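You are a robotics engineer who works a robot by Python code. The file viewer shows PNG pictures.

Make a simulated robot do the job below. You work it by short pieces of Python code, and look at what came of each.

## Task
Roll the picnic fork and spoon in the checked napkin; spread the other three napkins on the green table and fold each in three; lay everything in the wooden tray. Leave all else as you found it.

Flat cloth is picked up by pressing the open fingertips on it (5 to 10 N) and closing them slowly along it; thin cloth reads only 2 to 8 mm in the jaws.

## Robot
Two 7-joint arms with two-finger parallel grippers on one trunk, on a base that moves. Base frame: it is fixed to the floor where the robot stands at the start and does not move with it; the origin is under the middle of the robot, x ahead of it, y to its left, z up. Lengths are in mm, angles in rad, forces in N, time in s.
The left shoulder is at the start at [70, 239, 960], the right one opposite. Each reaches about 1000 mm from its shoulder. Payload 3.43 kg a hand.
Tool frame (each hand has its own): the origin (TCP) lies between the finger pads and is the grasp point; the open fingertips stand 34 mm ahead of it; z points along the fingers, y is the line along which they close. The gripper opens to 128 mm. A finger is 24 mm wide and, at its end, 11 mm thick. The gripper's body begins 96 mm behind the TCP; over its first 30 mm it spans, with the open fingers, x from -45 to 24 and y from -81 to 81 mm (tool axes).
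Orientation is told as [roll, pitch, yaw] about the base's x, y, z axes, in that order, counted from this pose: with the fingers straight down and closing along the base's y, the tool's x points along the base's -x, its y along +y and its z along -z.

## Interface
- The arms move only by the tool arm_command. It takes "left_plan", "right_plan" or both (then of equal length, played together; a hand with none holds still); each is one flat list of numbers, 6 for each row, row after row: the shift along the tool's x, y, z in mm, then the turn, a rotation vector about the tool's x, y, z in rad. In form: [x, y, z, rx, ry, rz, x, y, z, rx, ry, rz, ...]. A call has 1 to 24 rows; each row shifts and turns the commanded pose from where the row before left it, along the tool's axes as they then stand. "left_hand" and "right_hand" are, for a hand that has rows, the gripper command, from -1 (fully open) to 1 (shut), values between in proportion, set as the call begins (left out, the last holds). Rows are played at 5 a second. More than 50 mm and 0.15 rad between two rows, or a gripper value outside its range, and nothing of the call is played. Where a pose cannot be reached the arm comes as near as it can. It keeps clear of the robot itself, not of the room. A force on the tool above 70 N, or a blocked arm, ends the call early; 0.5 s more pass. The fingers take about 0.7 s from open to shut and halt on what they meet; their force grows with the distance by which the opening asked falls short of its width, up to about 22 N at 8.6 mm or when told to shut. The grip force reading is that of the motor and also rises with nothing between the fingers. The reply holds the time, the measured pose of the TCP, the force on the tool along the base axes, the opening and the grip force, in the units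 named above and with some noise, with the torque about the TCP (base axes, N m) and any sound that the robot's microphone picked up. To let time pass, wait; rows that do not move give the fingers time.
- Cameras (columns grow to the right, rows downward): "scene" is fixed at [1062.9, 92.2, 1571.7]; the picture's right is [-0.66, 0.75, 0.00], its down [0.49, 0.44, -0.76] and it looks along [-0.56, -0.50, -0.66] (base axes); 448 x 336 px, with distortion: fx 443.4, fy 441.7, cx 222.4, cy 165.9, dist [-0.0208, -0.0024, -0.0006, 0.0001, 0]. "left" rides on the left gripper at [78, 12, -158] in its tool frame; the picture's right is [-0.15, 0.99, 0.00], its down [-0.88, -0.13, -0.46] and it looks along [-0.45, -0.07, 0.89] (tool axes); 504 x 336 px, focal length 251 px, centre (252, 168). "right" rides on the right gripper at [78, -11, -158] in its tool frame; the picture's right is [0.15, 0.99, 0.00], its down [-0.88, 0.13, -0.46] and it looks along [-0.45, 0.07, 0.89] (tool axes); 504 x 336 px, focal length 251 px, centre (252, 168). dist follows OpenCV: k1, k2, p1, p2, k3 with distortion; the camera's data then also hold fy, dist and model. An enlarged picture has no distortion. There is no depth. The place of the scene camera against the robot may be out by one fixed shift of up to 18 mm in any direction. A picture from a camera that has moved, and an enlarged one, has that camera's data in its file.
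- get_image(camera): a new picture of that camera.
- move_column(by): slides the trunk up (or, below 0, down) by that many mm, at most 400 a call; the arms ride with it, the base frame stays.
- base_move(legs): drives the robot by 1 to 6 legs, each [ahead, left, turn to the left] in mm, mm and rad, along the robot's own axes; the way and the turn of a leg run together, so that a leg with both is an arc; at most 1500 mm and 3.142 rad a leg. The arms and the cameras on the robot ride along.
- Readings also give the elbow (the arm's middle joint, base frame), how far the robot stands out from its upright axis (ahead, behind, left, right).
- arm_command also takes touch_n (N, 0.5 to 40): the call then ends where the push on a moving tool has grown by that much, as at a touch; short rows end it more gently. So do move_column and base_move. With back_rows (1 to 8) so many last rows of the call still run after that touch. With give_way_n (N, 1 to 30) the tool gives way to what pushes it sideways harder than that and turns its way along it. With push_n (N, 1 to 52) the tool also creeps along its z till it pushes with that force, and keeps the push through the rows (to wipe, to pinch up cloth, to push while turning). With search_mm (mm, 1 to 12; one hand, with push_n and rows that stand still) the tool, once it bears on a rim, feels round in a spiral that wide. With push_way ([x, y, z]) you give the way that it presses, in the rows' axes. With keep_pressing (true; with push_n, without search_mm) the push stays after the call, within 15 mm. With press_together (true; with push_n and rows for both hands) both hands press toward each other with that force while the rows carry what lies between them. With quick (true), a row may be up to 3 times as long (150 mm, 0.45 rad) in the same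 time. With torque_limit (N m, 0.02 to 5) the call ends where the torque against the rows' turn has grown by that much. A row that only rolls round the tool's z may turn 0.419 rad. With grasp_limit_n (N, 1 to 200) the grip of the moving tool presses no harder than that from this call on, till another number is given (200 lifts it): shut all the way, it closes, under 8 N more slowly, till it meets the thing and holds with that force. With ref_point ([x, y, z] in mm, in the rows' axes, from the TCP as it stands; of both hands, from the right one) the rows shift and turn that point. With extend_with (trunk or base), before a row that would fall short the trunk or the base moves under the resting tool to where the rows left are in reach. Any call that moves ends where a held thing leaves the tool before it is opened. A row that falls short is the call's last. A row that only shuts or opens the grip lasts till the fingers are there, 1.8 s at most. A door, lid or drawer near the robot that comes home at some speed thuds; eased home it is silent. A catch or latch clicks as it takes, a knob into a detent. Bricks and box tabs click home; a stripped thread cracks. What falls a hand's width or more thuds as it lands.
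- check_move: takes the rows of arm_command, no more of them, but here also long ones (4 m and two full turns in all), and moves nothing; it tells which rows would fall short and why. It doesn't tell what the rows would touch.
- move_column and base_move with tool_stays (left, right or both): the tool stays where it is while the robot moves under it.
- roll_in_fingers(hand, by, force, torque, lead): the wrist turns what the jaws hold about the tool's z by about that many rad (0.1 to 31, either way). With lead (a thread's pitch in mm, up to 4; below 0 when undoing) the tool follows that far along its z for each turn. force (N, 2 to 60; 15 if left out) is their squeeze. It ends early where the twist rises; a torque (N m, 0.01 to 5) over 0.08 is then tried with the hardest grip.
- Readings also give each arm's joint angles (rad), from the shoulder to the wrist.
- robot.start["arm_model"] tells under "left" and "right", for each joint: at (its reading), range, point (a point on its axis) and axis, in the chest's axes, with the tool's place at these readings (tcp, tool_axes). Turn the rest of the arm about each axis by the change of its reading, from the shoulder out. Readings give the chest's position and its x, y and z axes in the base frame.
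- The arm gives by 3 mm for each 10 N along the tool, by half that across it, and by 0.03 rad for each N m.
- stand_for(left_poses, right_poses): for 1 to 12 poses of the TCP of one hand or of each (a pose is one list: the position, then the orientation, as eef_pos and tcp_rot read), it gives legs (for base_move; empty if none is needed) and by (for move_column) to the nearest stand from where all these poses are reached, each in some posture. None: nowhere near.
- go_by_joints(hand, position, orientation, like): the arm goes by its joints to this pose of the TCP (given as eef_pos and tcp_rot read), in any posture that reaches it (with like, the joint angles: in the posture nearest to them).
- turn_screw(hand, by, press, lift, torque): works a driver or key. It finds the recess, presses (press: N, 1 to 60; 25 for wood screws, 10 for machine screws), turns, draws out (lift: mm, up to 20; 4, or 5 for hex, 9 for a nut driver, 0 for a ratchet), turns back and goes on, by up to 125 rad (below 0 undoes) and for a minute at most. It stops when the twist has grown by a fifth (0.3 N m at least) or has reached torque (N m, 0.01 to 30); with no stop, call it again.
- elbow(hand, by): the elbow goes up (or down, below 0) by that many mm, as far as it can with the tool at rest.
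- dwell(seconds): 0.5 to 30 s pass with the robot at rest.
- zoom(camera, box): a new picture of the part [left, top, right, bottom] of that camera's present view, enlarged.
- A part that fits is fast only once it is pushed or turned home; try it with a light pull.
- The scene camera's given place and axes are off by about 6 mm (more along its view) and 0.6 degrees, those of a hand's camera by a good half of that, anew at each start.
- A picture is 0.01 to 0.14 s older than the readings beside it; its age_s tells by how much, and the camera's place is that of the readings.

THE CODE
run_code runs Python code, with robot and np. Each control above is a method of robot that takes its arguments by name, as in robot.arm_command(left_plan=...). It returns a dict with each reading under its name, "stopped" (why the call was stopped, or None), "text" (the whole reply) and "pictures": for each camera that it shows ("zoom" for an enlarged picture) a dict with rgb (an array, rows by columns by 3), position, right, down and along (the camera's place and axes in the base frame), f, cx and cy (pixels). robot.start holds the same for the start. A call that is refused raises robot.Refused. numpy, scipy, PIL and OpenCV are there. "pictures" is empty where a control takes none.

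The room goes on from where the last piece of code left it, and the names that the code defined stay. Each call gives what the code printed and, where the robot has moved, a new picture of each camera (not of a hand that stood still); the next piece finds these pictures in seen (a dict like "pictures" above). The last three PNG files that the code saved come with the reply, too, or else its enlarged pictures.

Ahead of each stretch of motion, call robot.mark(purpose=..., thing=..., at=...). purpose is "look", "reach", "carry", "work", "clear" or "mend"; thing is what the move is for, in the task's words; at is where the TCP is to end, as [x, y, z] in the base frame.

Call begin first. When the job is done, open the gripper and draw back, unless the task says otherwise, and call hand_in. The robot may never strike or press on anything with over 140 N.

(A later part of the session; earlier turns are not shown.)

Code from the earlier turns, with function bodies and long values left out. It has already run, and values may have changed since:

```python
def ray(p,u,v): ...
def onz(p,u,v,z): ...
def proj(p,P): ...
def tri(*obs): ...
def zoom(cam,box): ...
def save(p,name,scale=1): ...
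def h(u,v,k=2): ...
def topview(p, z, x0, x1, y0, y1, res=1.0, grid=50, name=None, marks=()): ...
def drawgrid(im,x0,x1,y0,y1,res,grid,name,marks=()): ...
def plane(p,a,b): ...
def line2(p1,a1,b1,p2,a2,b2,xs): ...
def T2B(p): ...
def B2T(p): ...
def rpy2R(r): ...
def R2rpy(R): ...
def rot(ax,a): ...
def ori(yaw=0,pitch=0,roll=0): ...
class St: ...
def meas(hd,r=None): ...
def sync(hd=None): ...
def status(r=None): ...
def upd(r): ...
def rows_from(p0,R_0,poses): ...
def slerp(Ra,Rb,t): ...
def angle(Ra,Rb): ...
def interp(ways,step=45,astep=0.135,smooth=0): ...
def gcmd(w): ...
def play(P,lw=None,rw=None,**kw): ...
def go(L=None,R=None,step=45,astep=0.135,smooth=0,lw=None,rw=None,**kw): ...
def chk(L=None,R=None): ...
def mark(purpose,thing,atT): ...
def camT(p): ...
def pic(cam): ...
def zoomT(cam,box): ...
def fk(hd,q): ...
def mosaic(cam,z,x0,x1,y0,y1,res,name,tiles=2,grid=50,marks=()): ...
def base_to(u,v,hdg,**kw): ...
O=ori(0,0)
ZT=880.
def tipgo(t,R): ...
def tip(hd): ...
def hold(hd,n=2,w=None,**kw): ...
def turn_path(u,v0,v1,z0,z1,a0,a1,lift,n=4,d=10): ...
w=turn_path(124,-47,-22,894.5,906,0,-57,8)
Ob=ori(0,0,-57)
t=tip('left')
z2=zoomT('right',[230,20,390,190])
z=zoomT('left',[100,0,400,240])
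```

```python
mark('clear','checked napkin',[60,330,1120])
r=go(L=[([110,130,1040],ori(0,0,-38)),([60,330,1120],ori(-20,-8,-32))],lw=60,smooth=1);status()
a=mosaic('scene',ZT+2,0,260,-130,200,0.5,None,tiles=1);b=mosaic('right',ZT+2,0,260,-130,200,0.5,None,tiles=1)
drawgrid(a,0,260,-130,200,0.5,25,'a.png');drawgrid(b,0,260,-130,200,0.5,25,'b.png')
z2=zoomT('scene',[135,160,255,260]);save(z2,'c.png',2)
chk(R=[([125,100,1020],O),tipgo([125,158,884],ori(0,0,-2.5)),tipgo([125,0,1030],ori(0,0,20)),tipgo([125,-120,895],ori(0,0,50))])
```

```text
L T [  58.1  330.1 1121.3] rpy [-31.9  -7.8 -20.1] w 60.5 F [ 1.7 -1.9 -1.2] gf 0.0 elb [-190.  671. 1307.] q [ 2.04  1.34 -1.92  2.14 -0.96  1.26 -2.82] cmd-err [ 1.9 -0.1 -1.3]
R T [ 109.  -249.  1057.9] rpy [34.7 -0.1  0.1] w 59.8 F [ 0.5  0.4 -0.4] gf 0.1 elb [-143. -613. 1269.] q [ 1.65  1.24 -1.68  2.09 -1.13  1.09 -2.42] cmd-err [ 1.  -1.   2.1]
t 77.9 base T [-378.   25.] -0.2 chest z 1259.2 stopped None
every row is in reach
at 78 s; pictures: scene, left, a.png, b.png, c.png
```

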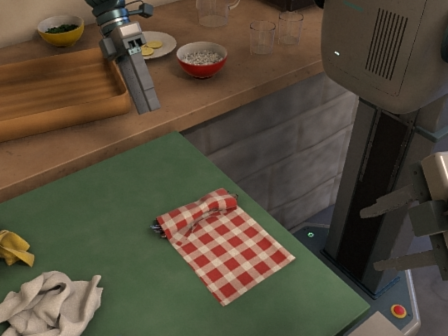

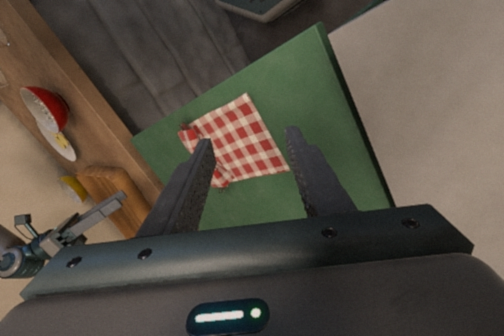

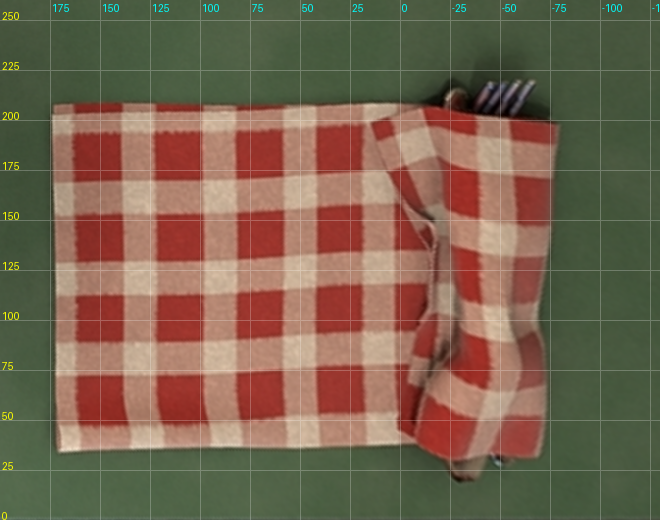

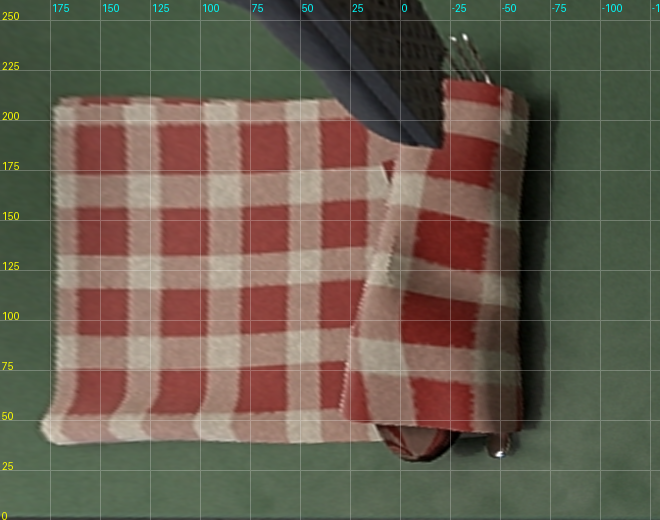

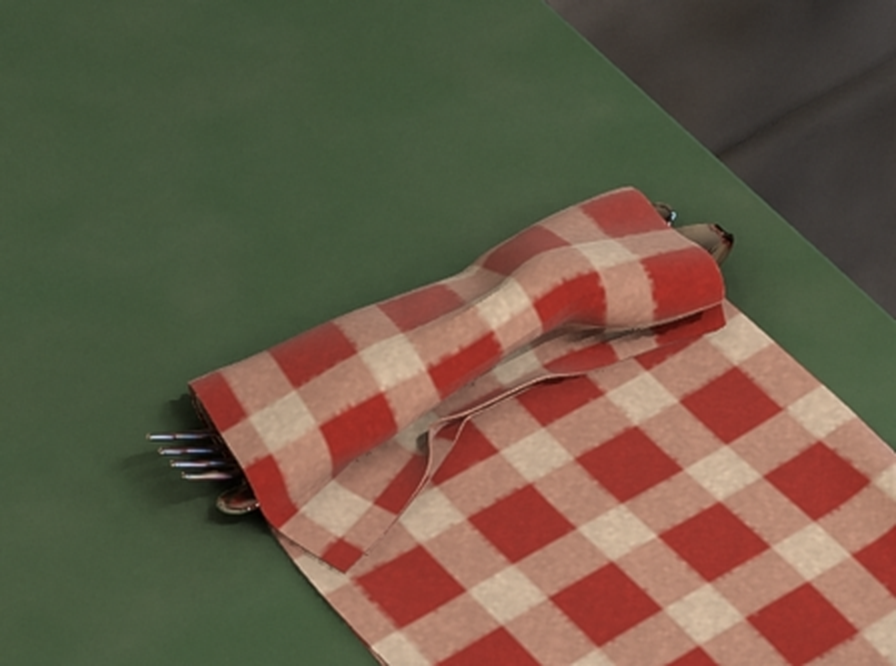

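```python
Op=ori(0,0,-2.5)
mark('reach','checked napkin',[123,161,915])
r=go(R=[([120,-60,1040],ori(0,0,15)),([123,150,975],Op),tipgo([123,160,900],Op),tipgo([123,160,884],Op)],rw=40,smooth=1,step=[45,45,25,8])
r=hold('right',4,push_n=7);status()
z=zoomT('right',[180,80,330,180]);save(z,'a.png',2)
r=hold('right',7,w=0,push_n=7,grasp_limit_n=20);status()
z=zoomT('right',[180,80,330,180]);save(z,'b.png',2)
```

```text
L T [  57.9  331.  1121. ] rpy [-31.9  -7.9 -20.1] w 60.5 F [ 1.4 -1.5 -0.6] gf 0.0 elb [-189.  670. 1305.] q [ 2.04  1.34 -1.92  2.14 -0.96  1.27 -2.81] cmd-err [ 2.1 -1.  -1. ]
R T [121.3 162.9 915.3] rpy [-2.7  0.   0.1] w 39.4 F [-1.4 -1.9  6.6] gf 0.1 elb [ 114. -147. 1264.] q [ 1.62 -0.09 -1.91  1.58 -1.52  1.28 -1.48] cmd-err [0. 0. 0.]
t 81.9 base T [-378.   25.] -0.2 chest z 1255.3 stopped None
L T [  57.9  331.2 1121.1] rpy [-31.9  -7.9 -20.1] w 60.5 F [ 1.3 -1.7 -0.4] gf 0.1 elb [-189.  670. 1305.] q [ 2.04  1.34 -1.92  2.14 -0.96  1.27 -2.81] cmd-err [ 2.1 -1.2 -1.1]
R T [121.3 163.3 915.2] rpy [-2.7  0.1 -0. ] w 2.3 F [-0.5  0.7  6.4] gf 22.5 elb [ 114. -147. 1264.] q [ 1.61 -0.09 -1.9   1.58 -1.52  1.28 -1.48] cmd-err [0. 0. 0.]
t 83.9 base T [-378.   25.] -0.2 chest z 1255.3 stopped None
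at 84 s; pictures: scene, right, a.png, b.png
```

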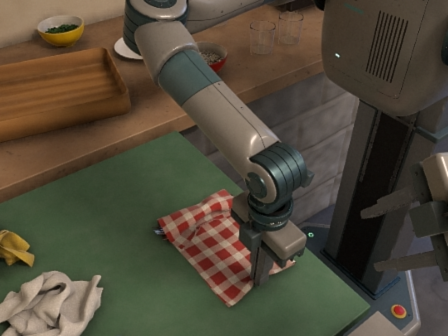

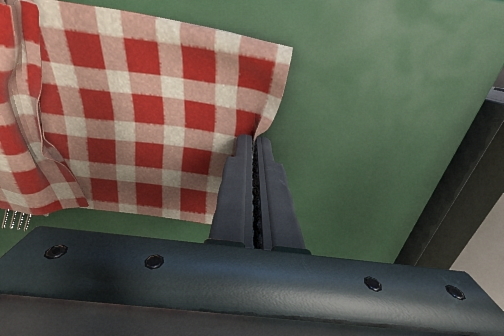

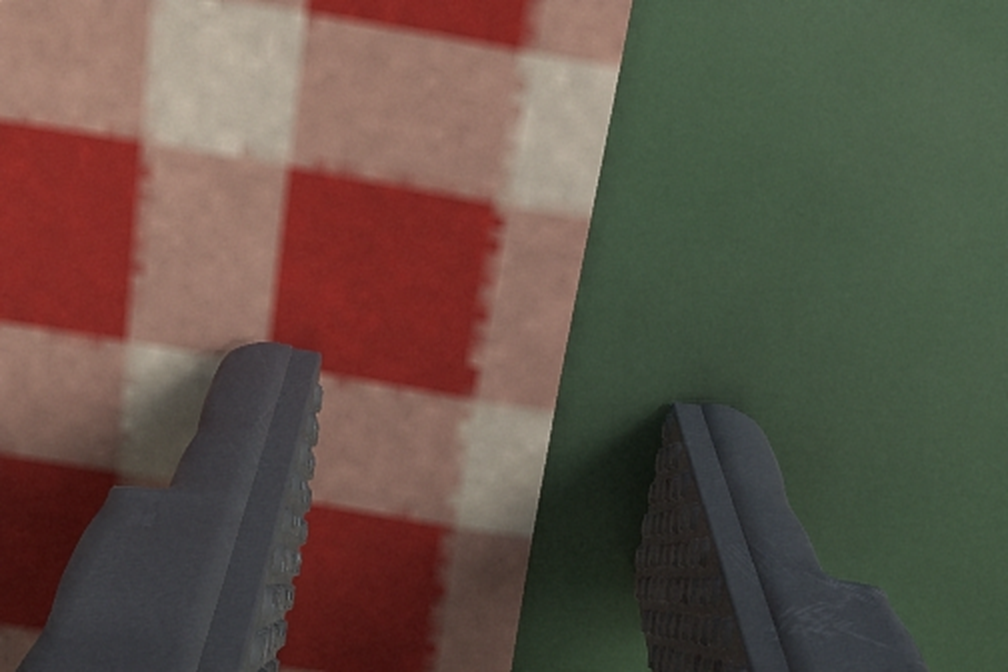

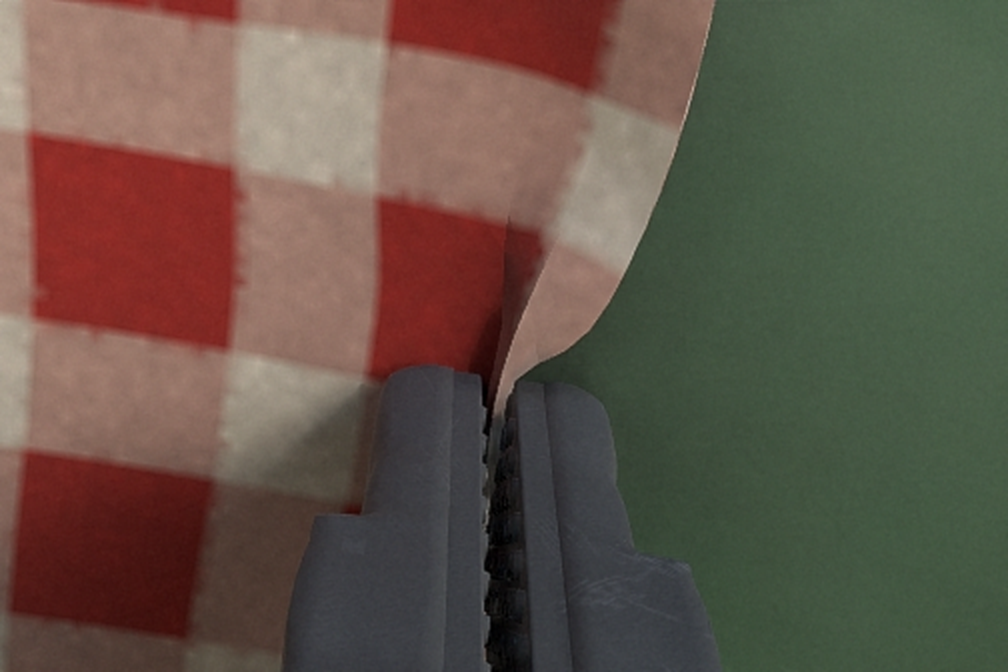

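```python
mark('work','checked napkin',[122,20,1055])
w=[]
for a,rad,ro in [(12,152,0),(35,150,6),(60,147,13),(85,143,20)]:
    a=np.radians(a);w.append(tipgo([122,6+rad*np.cos(a),882+rad*np.sin(a)],ori(0,0,ro)))
r=go(R=w,step=22);status()
z2=zoomT('scene',[135,110,305,270]);save(z2,'a.png',2)
z=zoomT('left',[140,60,320,200]);save(z,'b.png',2)
```

```text
L T [  58.1  330.9 1121. ] rpy [-31.9  -7.8 -20.1] w 60.5 F [ 1.5 -1.2 -0.7] gf 0.0 elb [-190.  671. 1304.] q [ 2.04  1.34 -1.92  2.14 -0.96  1.27 -2.81] cmd-err [ 1.9 -0.9 -1. ]
R T [ 122.8    5.  1054.8] rpy [19.7  0.  -0.1] w 2.2 F [0.3 0.1 0.4] gf 22.2 elb [  71. -409. 1308.] q [ 1.72  0.54 -1.69  2.08 -1.47  1.13 -1.62] cmd-err [-0.8  1.9  1.6]
t 87.7 base T [-378.   26.] -0.2 chest z 1254.6 stopped None
at 88 s; pictures: scene, right, a.png, b.png
```

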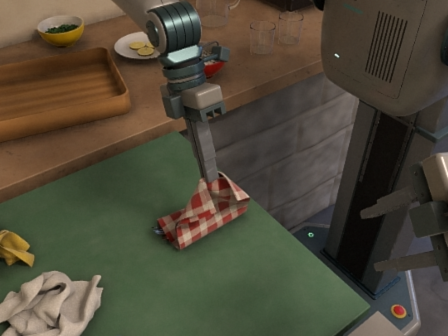

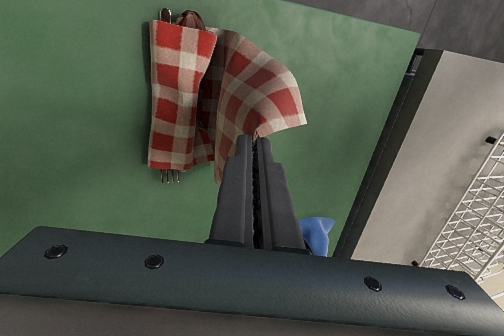

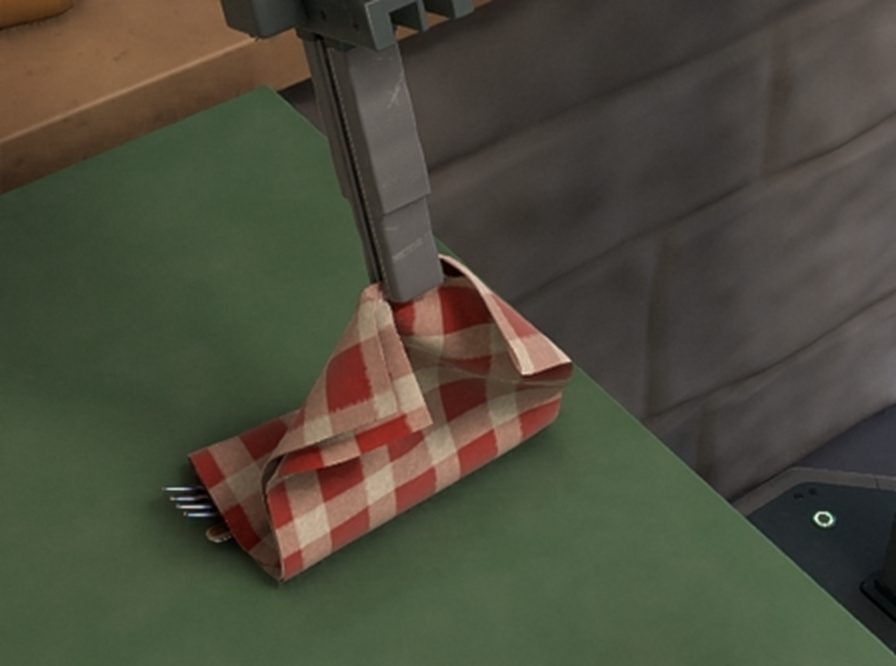

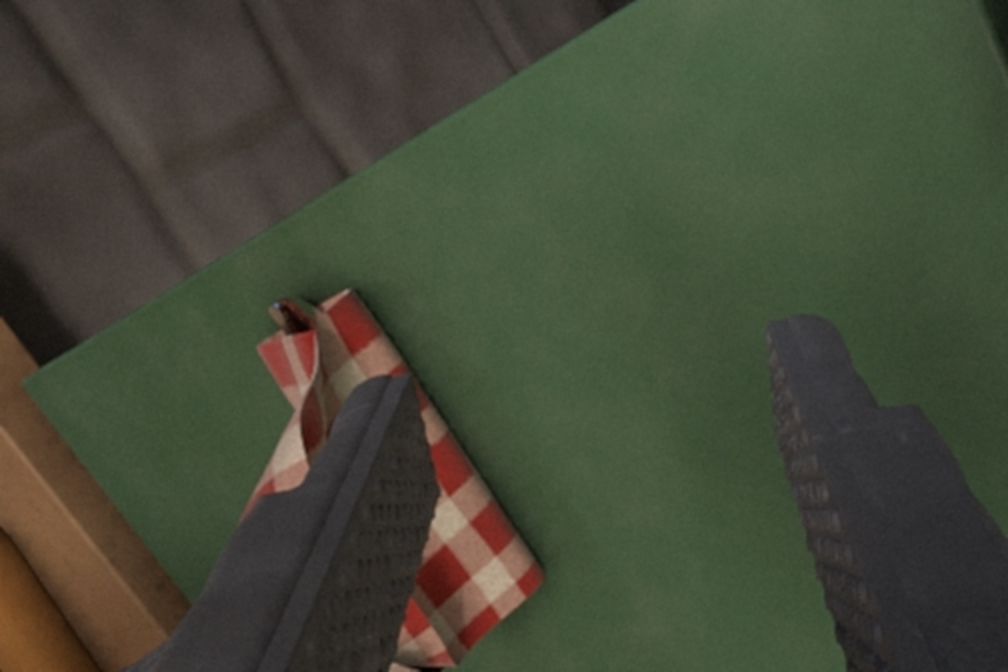

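```python
w=[tipgo([122,-28,1012],ori(0,0,28)),tipgo([122,-70,975],ori(0,0,37)),tipgo([122,-100,935],ori(0,0,45)),tipgo([122,-116,897],ori(0,0,50))]
mark('work','checked napkin',w[-1][0])
r=go(R=w,step=25);status()
z2=zoomT('scene',[105,130,265,260]);save(z2,'a.png',2)
z=zoomT('right',[130,0,430,240]);save(z,'b.png',2)
```

```text
L T [  58.2  330.3 1120.9] rpy [-31.9  -7.8 -20.1] w 60.5 F [ 1.4 -1.8 -0.4] gf 0.0 elb [-190.  670. 1304.] q [ 2.04  1.34 -1.92  2.13 -0.96  1.27 -2.81] cmd-err [ 1.8 -0.3 -0.9]
R T [ 123.2 -143.4  916.7] rpy [49.9 -0.4 -0.2] w 2.2 F [0.5 0.1 0.1] gf 21.8 elb [ -89. -575. 1164.] q [ 1.18  1.06 -1.6   1.99 -1.16  0.68 -2.6 ] cmd-err [-1.2  1.4  2.2]
t 91.7 base T [-378.   26.] -0.2 chest z 1255.1 stopped None
at 92 s; pictures: scene, right, a.png, b.png
```

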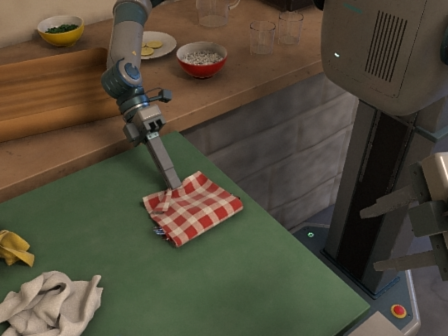

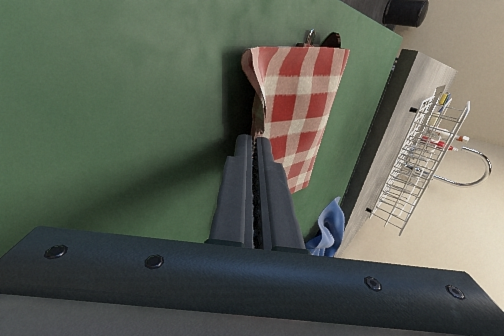

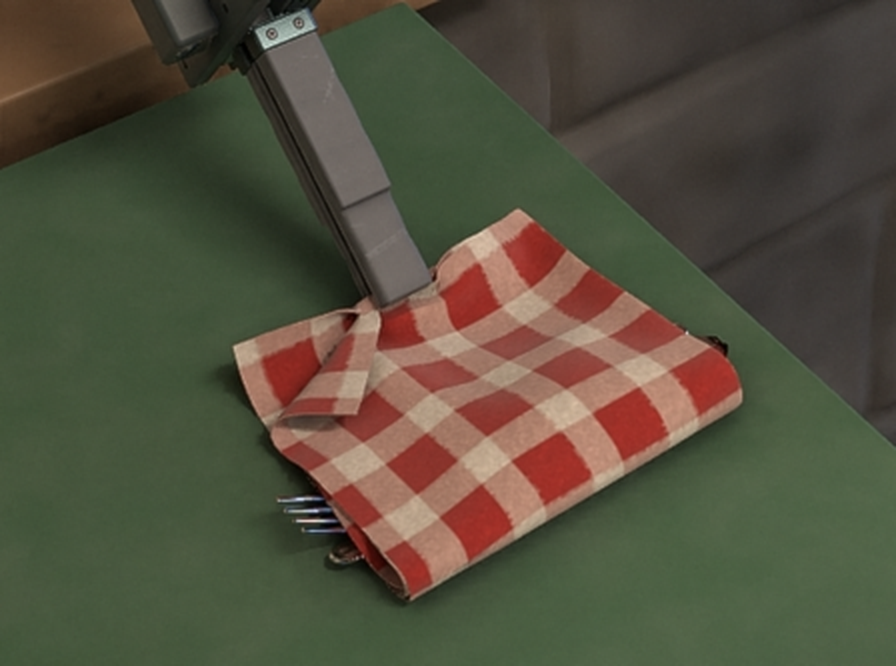

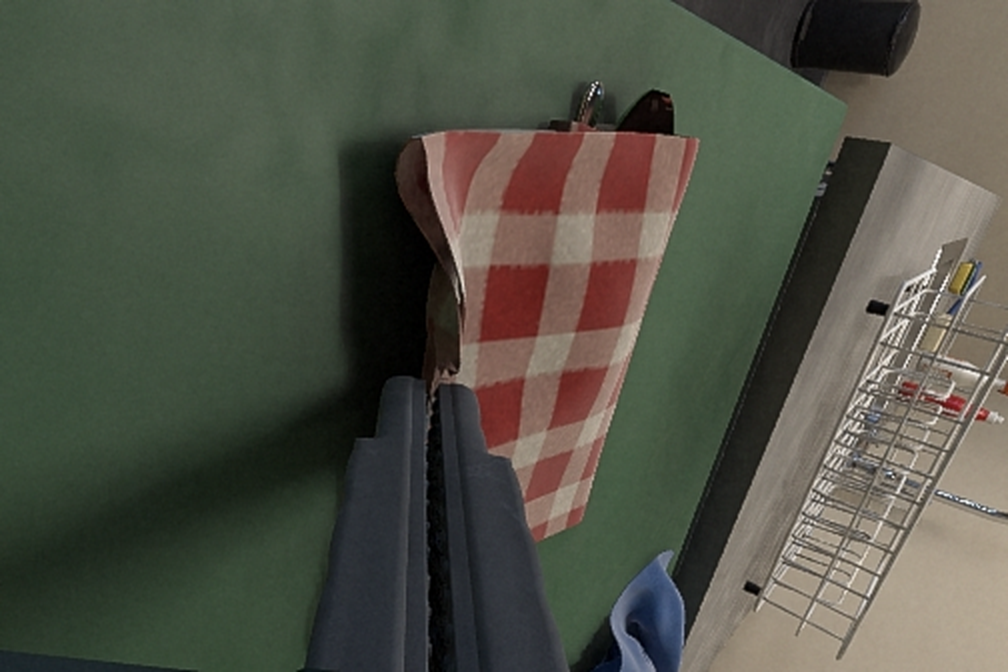

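```python
print(onz(z2,*h(408,600),882),onz(z2,*h(742,400),890),onz(z2,*h(335,557),884))
Oa=ori(0,0,50)
mark('work','checked napkin',tipgo([122,-130,893],Oa)[0])
r=go(R=[tipgo([122,-130,893],Oa)],step=7)
z2=zoomT('scene',[105,130,265,260]);save(z2,'a.png',2)
mark('clear','checked napkin',[122,-100,1000])
hold('right',2,w=14)
r=go(R=[tipgo([122,-152,900],Oa),tipgo([122,-150,945],ori(0,0,35))],step=14);status()
z2=zoomT('scene',[105,130,265,260]);save(z2,'b.png',2)
z=zoomT('right',[130,0,430,240]);save(z,'c.png',2)
```

```text
[203.69940477  15.27675068 882.        ] [ 39.5129226   13.75922888 890.        ] [216.3002997  -18.14854819 884.        ]
L T [  58.4  330.6 1120.8] rpy [-31.9  -7.8 -20.1] w 60.5 F [ 1.4 -1.5 -1.2] gf 0.0 elb [-190.  670. 1304.] q [ 2.04  1.34 -1.92  2.13 -0.96  1.27 -2.81] cmd-err [ 1.6 -0.6 -0.8]
R T [ 123.  -171.5  971.3] rpy [34.9  0.1 -0.2] w 14.2 F [ 0.5  0.2 -0.5] gf 0.0 elb [ -78. -577. 1219.] q [ 1.43  1.07 -1.65  2.09 -1.36  0.92 -2.25] cmd-err [-1.   2.   1.6]
t 95.7 base T [-378.   26.] -0.2 chest z 1254.9 stopped None
at 96 s; pictures: scene, right, a.png, b.png, c.png
```

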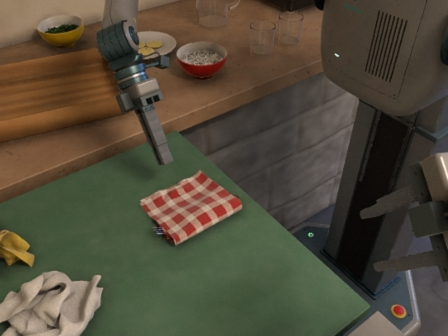

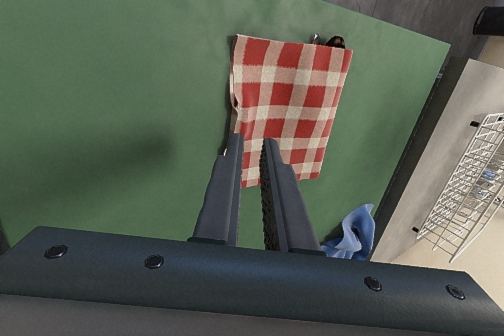

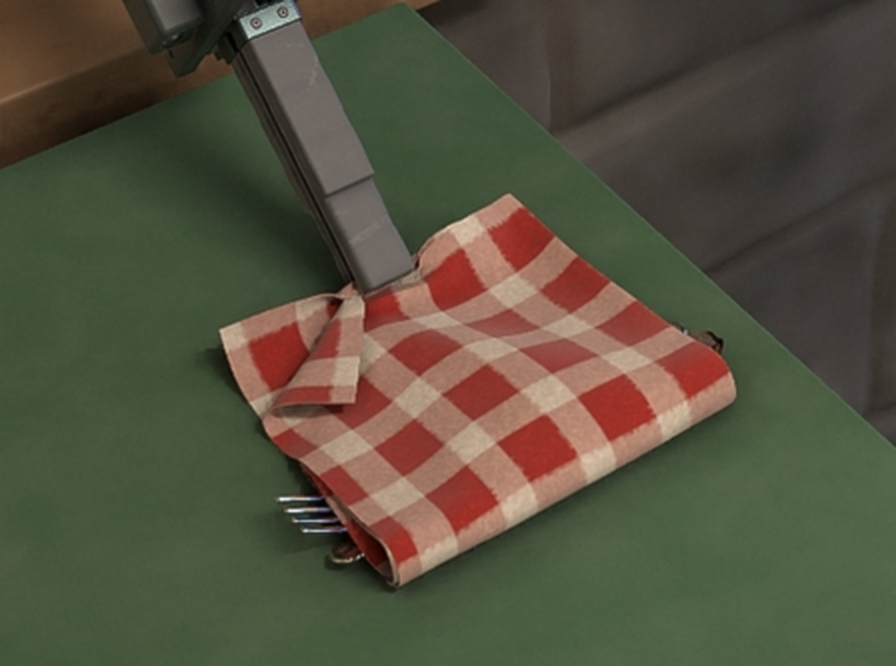

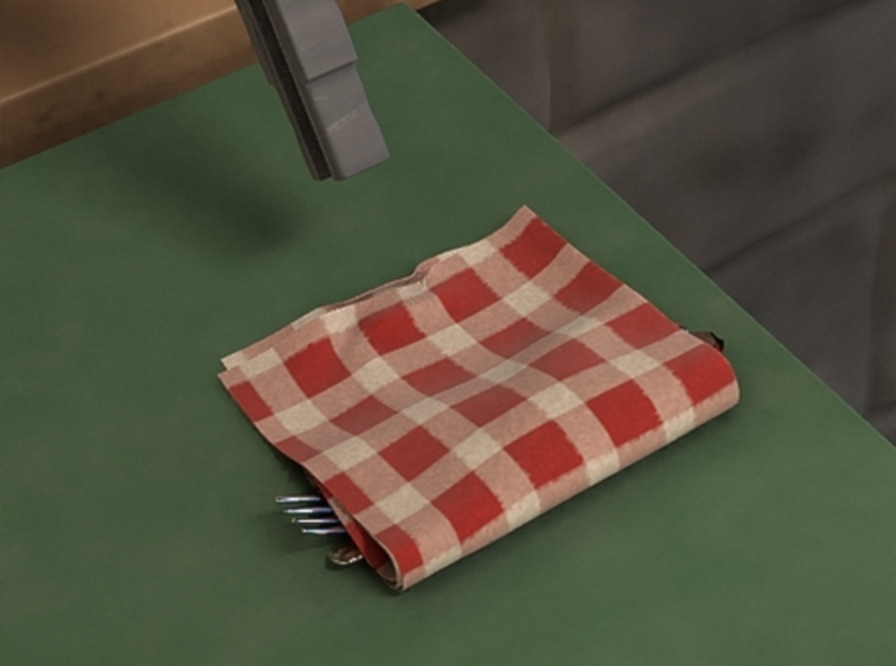

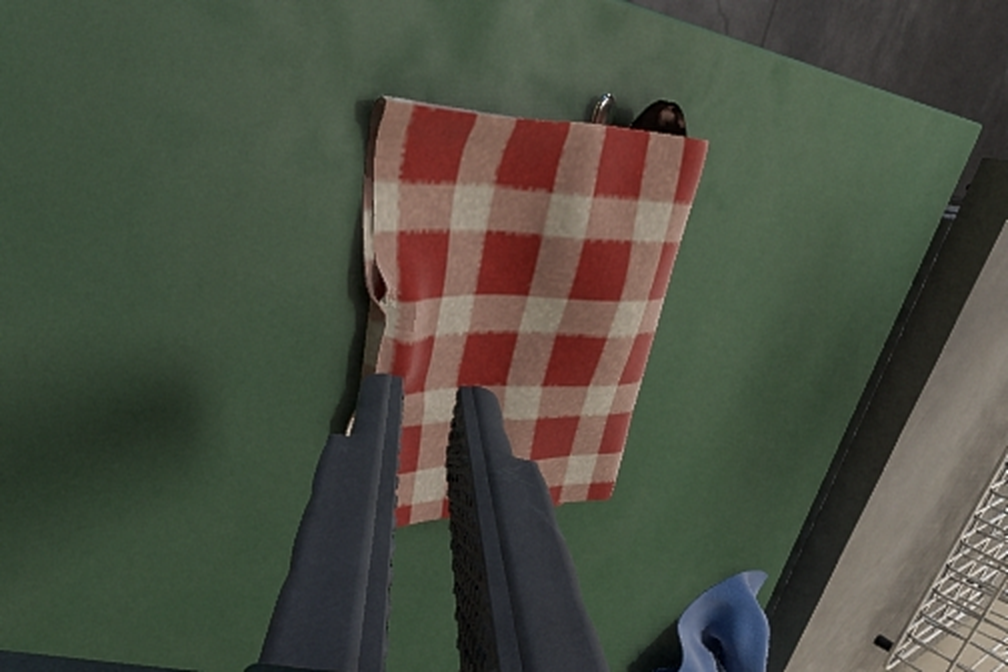

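```python
mark('reach','checked napkin',[122,-22,918])
r=go(R=[([122,-70,985],ori(0,0,10)),([122,-22,965],O),([122,-22,935],O),([122,-22,918],O)],rw=80,smooth=1,step=[35,30,15,7]);status()
z2=zoomT('scene',[105,130,265,260]);save(z2,'a.png',2)
go(R=[([122,-24,918],O)],rw=52)
r=go(R=[([122,-27,918],O)]*6,rw=0,grasp_limit_n=10);status()
z2=zoomT('scene',[105,130,265,260]);save(z2,'b.png',2)
z=zoomT('right',[100,0,400,240]);save(z,'c.png',2)
```

```text
L T [  58.2  331.1 1120.8] rpy [-31.9  -7.8 -20.1] w 60.5 F [ 1.1 -1.3 -0.5] gf 0.0 elb [-190.  671. 1305.] q [ 2.04  1.34 -1.92  2.14 -0.96  1.27 -2.81] cmd-err [ 1.8 -1.1 -0.8]
R T [123.1 -23.3 916.2] rpy [-0.1  0.  -0.1] w 80.0 F [-0.4  0.4  1.7] gf 0.0 elb [  99. -349. 1245.] q [ 1.57  0.38 -1.86  1.98 -1.7   1.31 -1.53] cmd-err [-1.1  1.3  1.8]
t 98.9 base T [-378.   26.] -0.2 chest z 1256.3 stopped None
L T [  58.   331.1 1120.8] rpy [-31.9  -7.9 -20.1] w 60.5 F [ 1.4 -1.3 -0.5] gf 0.0 elb [-190.  671. 1305.] q [ 2.04  1.34 -1.92  2.14 -0.96  1.27 -2.81] cmd-err [ 2.  -1.1 -0.8]
R T [122.8 -29.4 916.9] rpy [-0.1 -0.2 -0. ] w 22.9 F [-0.7 -0.7  3.2] gf 3.2 elb [  96. -356. 1246.] q [ 1.57  0.4  -1.86  1.99 -1.7   1.31 -1.53] cmd-err [-0.8  2.4  1.1]
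t 101.6 base T [-378.   26.] -0.2 chest z 1256.3 stopped None
at 102 s; pictures: scene, right, a.png, b.png, c.png
```

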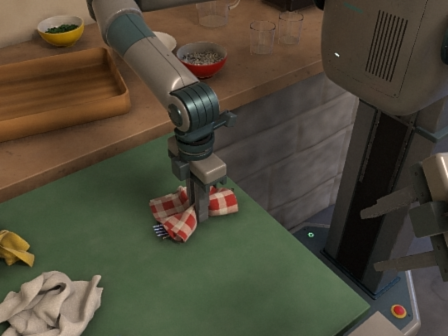

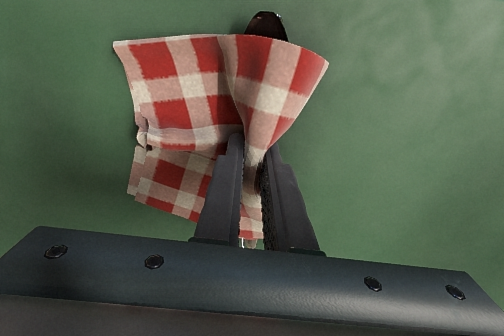

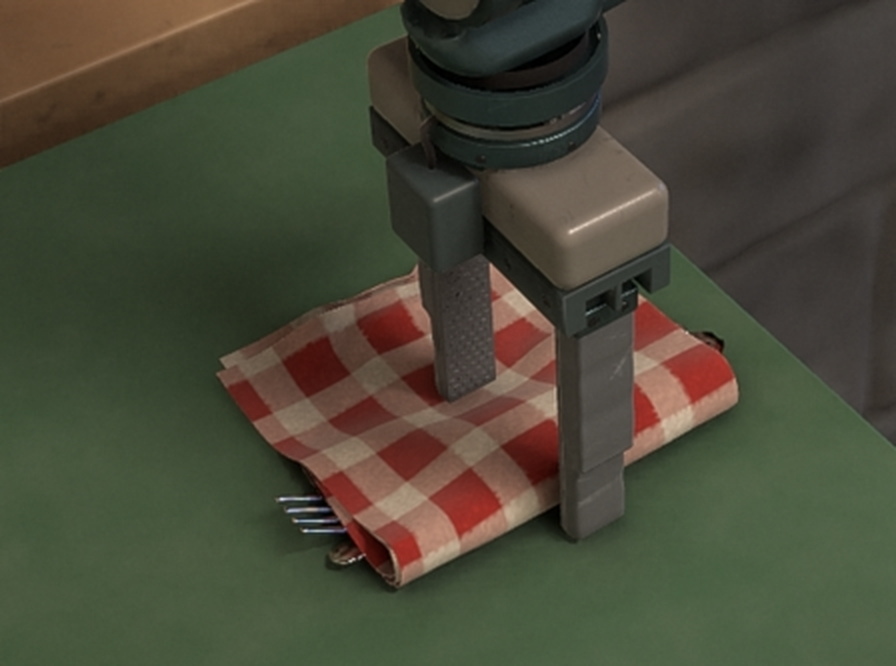

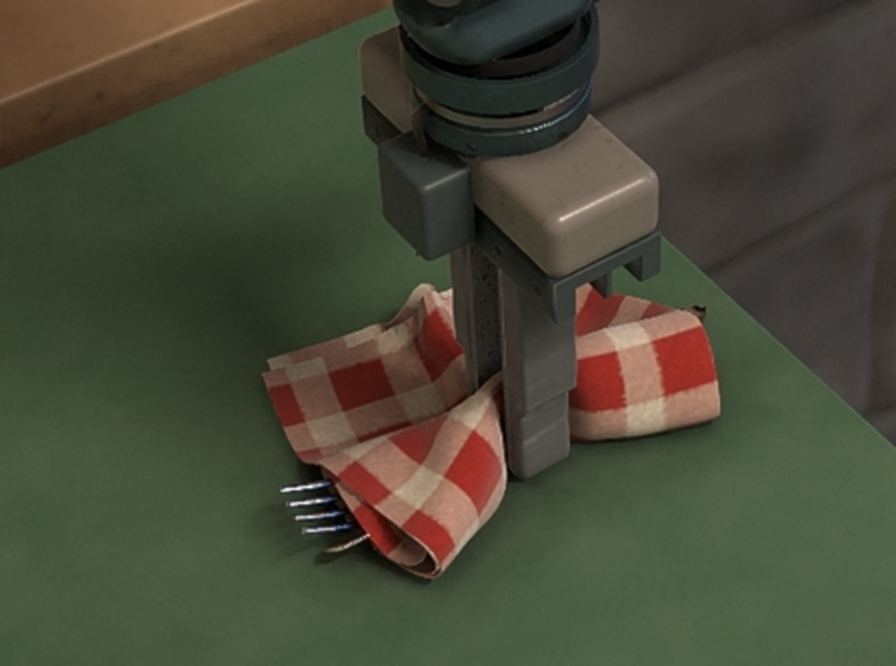

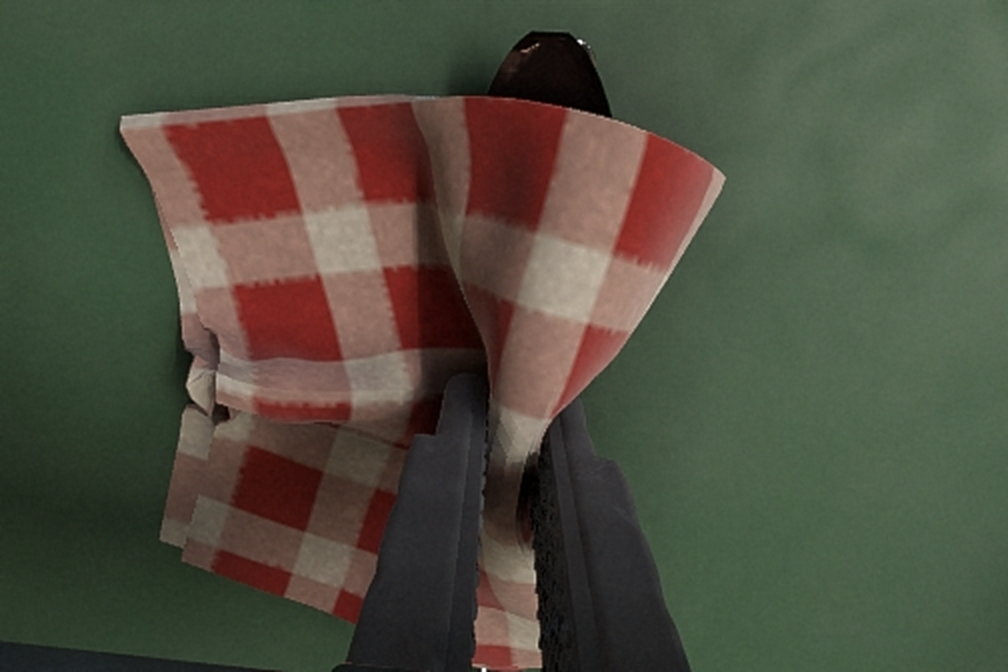

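```python
mark('work','checked napkin',[122,-130,1000])
r=go(R=[tipgo([122,-30,915],ori(0,0,5)),tipgo([122,-60,965],ori(0,0,25)),tipgo([122,-110,975],ori(0,0,45))],step=20);status()
z2=zoomT('scene',[105,110,265,240]);save(z2,'a.png',2)
z=zoomT('right',[100,0,400,240]);save(z,'b.png',2)
z=zoomT('left',[100,80,260,210]);save(z,'c.png',2)
```

```text
L T [  58.1  330.  1121.1] rpy [-31.9  -7.8 -20.1] w 60.5 F [ 1.1 -1.5 -1.9] gf 0.2 elb [-190.  671. 1305.] q [ 2.04  1.34 -1.92  2.14 -0.96  1.27 -2.81] cmd-err [ 1.9 -0.  -1.1]
R T [ 122.5 -137.2  997. ] rpy [45.   0.1 -0. ] w 9.1 F [ 0.1  0.8 -0.8] gf 11.5 elb [ -78. -576. 1207.] q [ 1.36  1.06 -1.57  2.09 -1.24  0.82 -2.33] cmd-err [-0.5  3.2  2. ]
t 105.2 base T [-378.   26.] -0.2 chest z 1256.1 stopped None
at 108 s; pictures: scene, right, a.png, b.png, c.png
```

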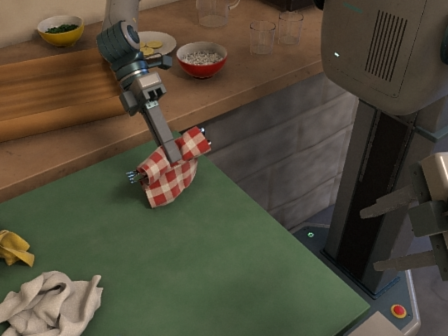

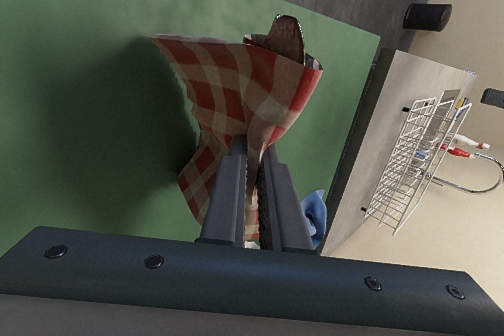

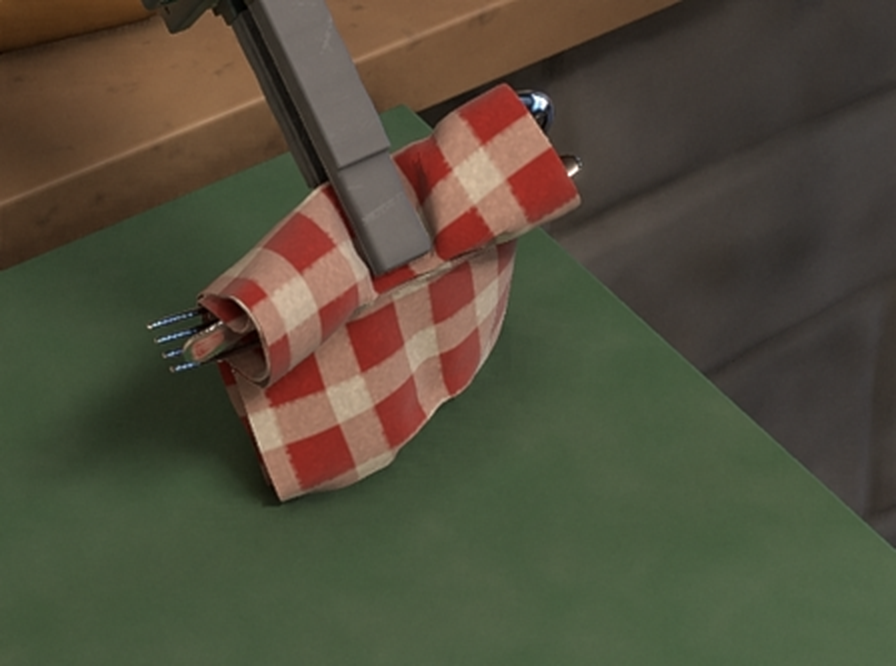

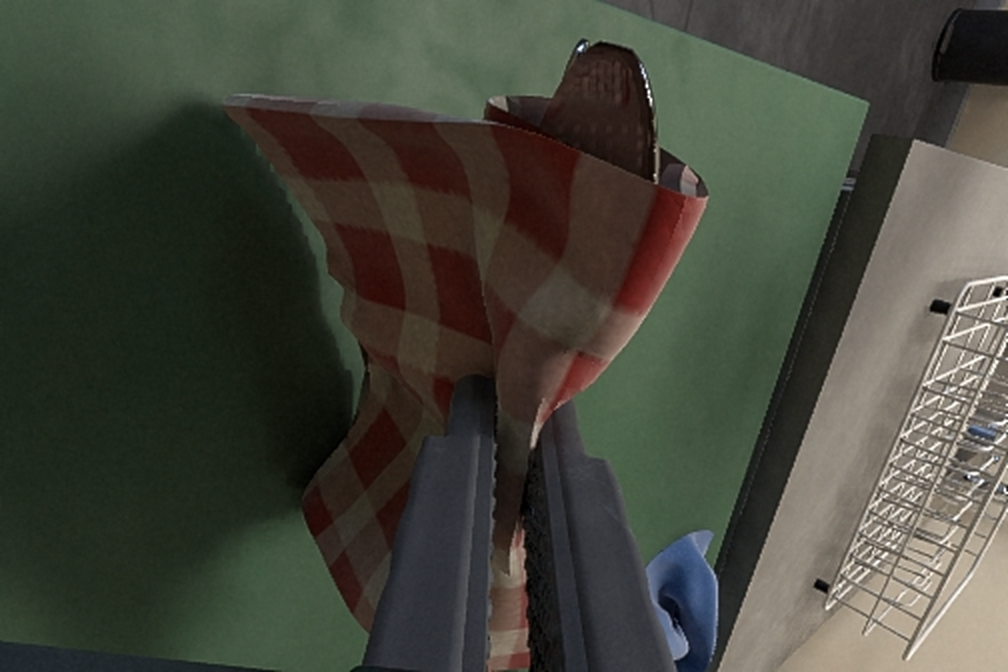

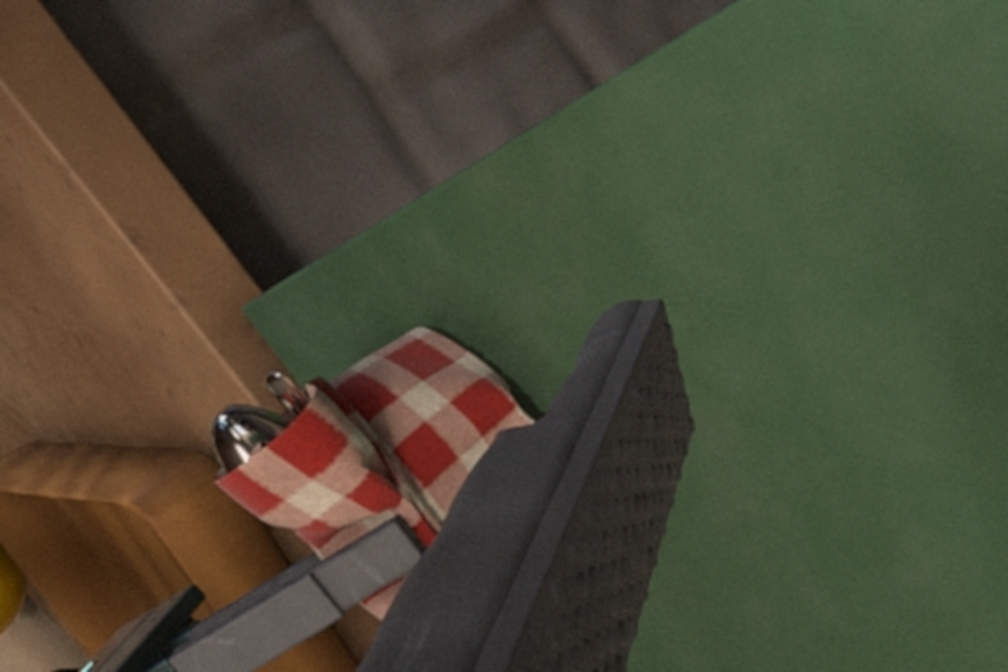

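```python
w=[tipgo([122,-140,957],ori(0,0,45)),tipgo([122,-185,932],ori(0,0,38)),tipgo([122,-230,912],ori(0,0,15)),tipgo([122,-262,903],ori(0,0,-15))]
mark('work','checked napkin',w[-1][0])
r=go(R=w,step=18);status()
z2=zoomT('scene',[75,100,235,230]);save(z2,'a.png',2)
z=zoomT('right',[100,0,400,240]);save(z,'b.png',2)
```

```text
L T [  58.   330.6 1120.9] rpy [-31.9  -7.8 -20.1] w 60.5 F [ 0.8 -2.6 -1.5] gf 0.1 elb [-190.  671. 1303.] q [ 2.02  1.34 -1.9   2.14 -0.96  1.27 -2.81] cmd-err [ 2.  -0.6 -0.9]
R T [ 122.6 -256.2  934.3] rpy [-15.1   0.    0.1] w 8.8 F [-0.8 -0.5  0.1] gf 10.5 elb [  10. -504. 1249.] q [ 1.58  0.8  -1.85  2.12 -1.78  1.59 -1.8 ] cmd-err [-0.6  3.   1.5]
t 111.6 base T [-378.   26.] -0.2 chest z 1255.8 stopped None
at 113 s; pictures: scene, right, a.png, b.png
```

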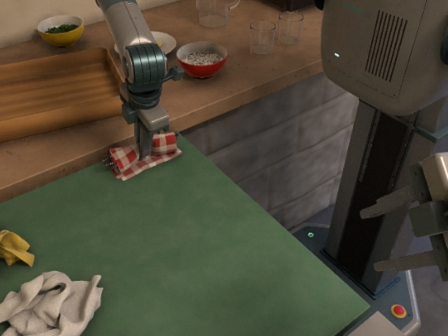

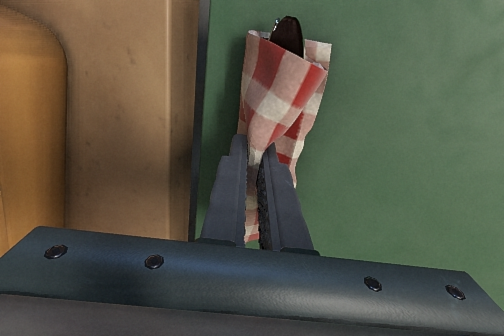

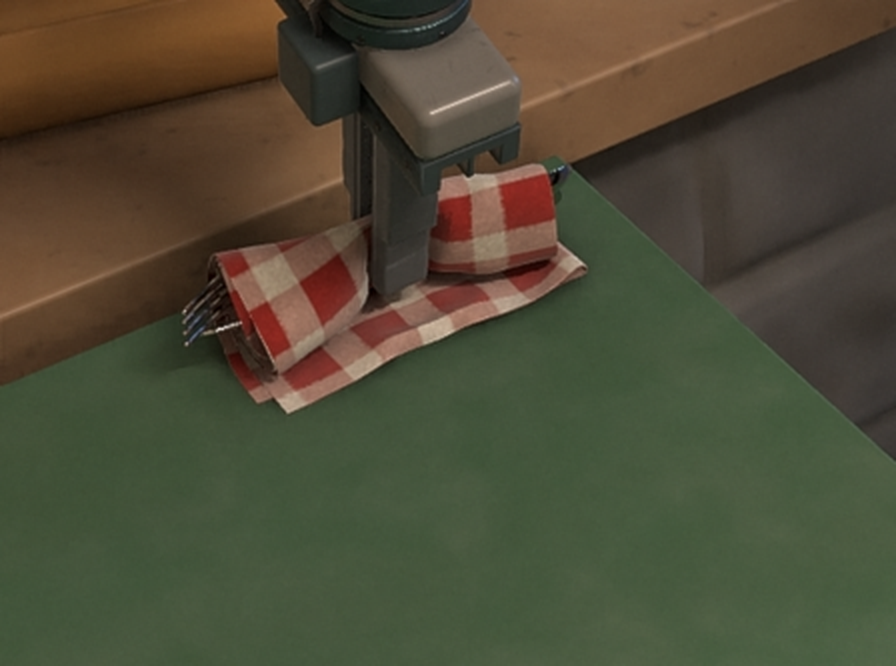

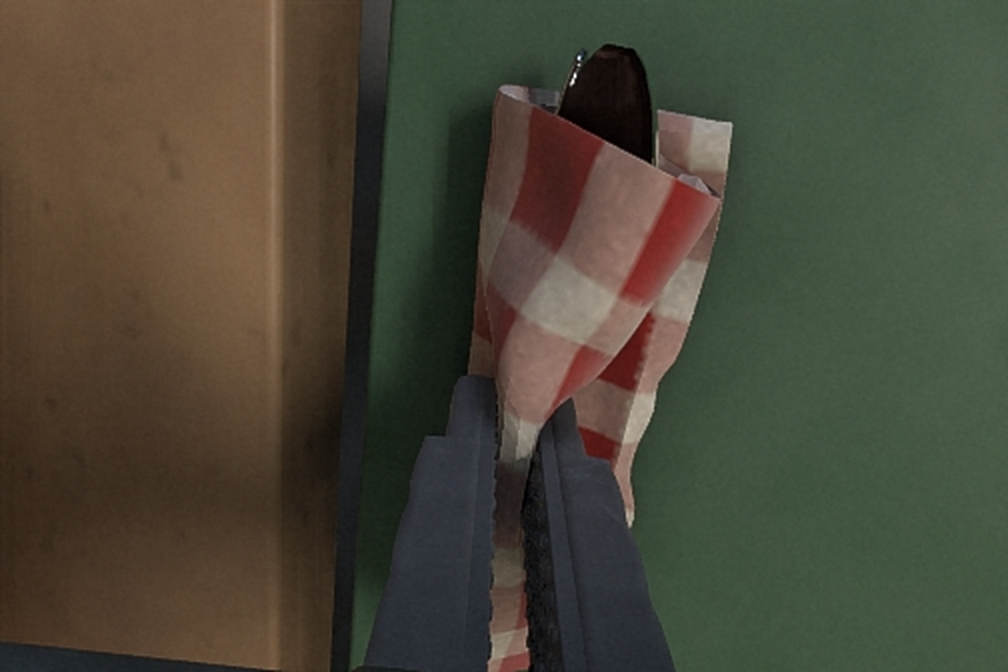

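```python
Ob=ori(0,0,-56)
w=[tipgo([122,-262,903],ori(0,0,-35)),tipgo([122,-257,901],Ob)]
chk(R=w)
mark('work','checked napkin',w[-1][0])
r=go(R=w,step=18);status()
mark('clear','checked napkin',[122,-180,965])
r=go(R=[tipgo([122,-255,903],Ob),tipgo([122,-253,904],Ob)],rw=26)
r=go(R=[tipgo([122,-216,906],Ob),tipgo([122,-205,945],ori(0,0,-42))],step=12);status()
z=zoomT('right',[100,0,400,240]);save(z,'b.png',2)
z2=zoomT('scene',[75,100,235,230]);save(z2,'a.png',2)
```

```text
every row is in reach
L T [  58.1  330.4 1121.1] rpy [-31.9  -7.8 -20.1] w 60.5 F [ 1.2 -1.4 -0.9] gf 0.1 elb [-190.  671. 1302.] q [ 2.03  1.34 -1.9   2.14 -0.96  1.27 -2.8 ] cmd-err [ 1.9 -0.4 -1.1]
R T [ 122.5 -231.   918.4] rpy [-56.   -0.1   0.1] w 8.7 F [-0.8 -1.2  1.1] gf 11.0 elb [ 111. -303. 1260.] q [ 1.63  0.26 -2.25  1.89 -1.66  1.9  -1.49] cmd-err [-0.5  2.2  1.6]
t 119.7 base T [-378.   26.] -0.2 chest z 1254.6 stopped None
L T [  58.3  331.3 1120.7] rpy [-32.   -7.8 -20.1] w 60.5 F [ 1.1 -2.  -0.5] gf 0.1 elb [-190.  670. 1305.] q [ 2.07  1.33 -1.94  2.14 -0.95  1.27 -2.81] cmd-err [ 1.7 -1.3 -0.7]
R T [ 123.2 -184.2  968.2] rpy [-42.   -0.1   0.3] w 25.7 F [-0.9 -1.2  1.7] gf 0.1 elb [ 102. -317. 1321.] q [ 1.78  0.3  -2.15  1.98 -1.55  1.75 -1.52] cmd-err [-1.2  2.   2.1]
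t 123.9 base T [-378.   25.] -0.2 chest z 1252.7 stopped None
at 124 s; pictures: scene, right, b.png, a.png
```

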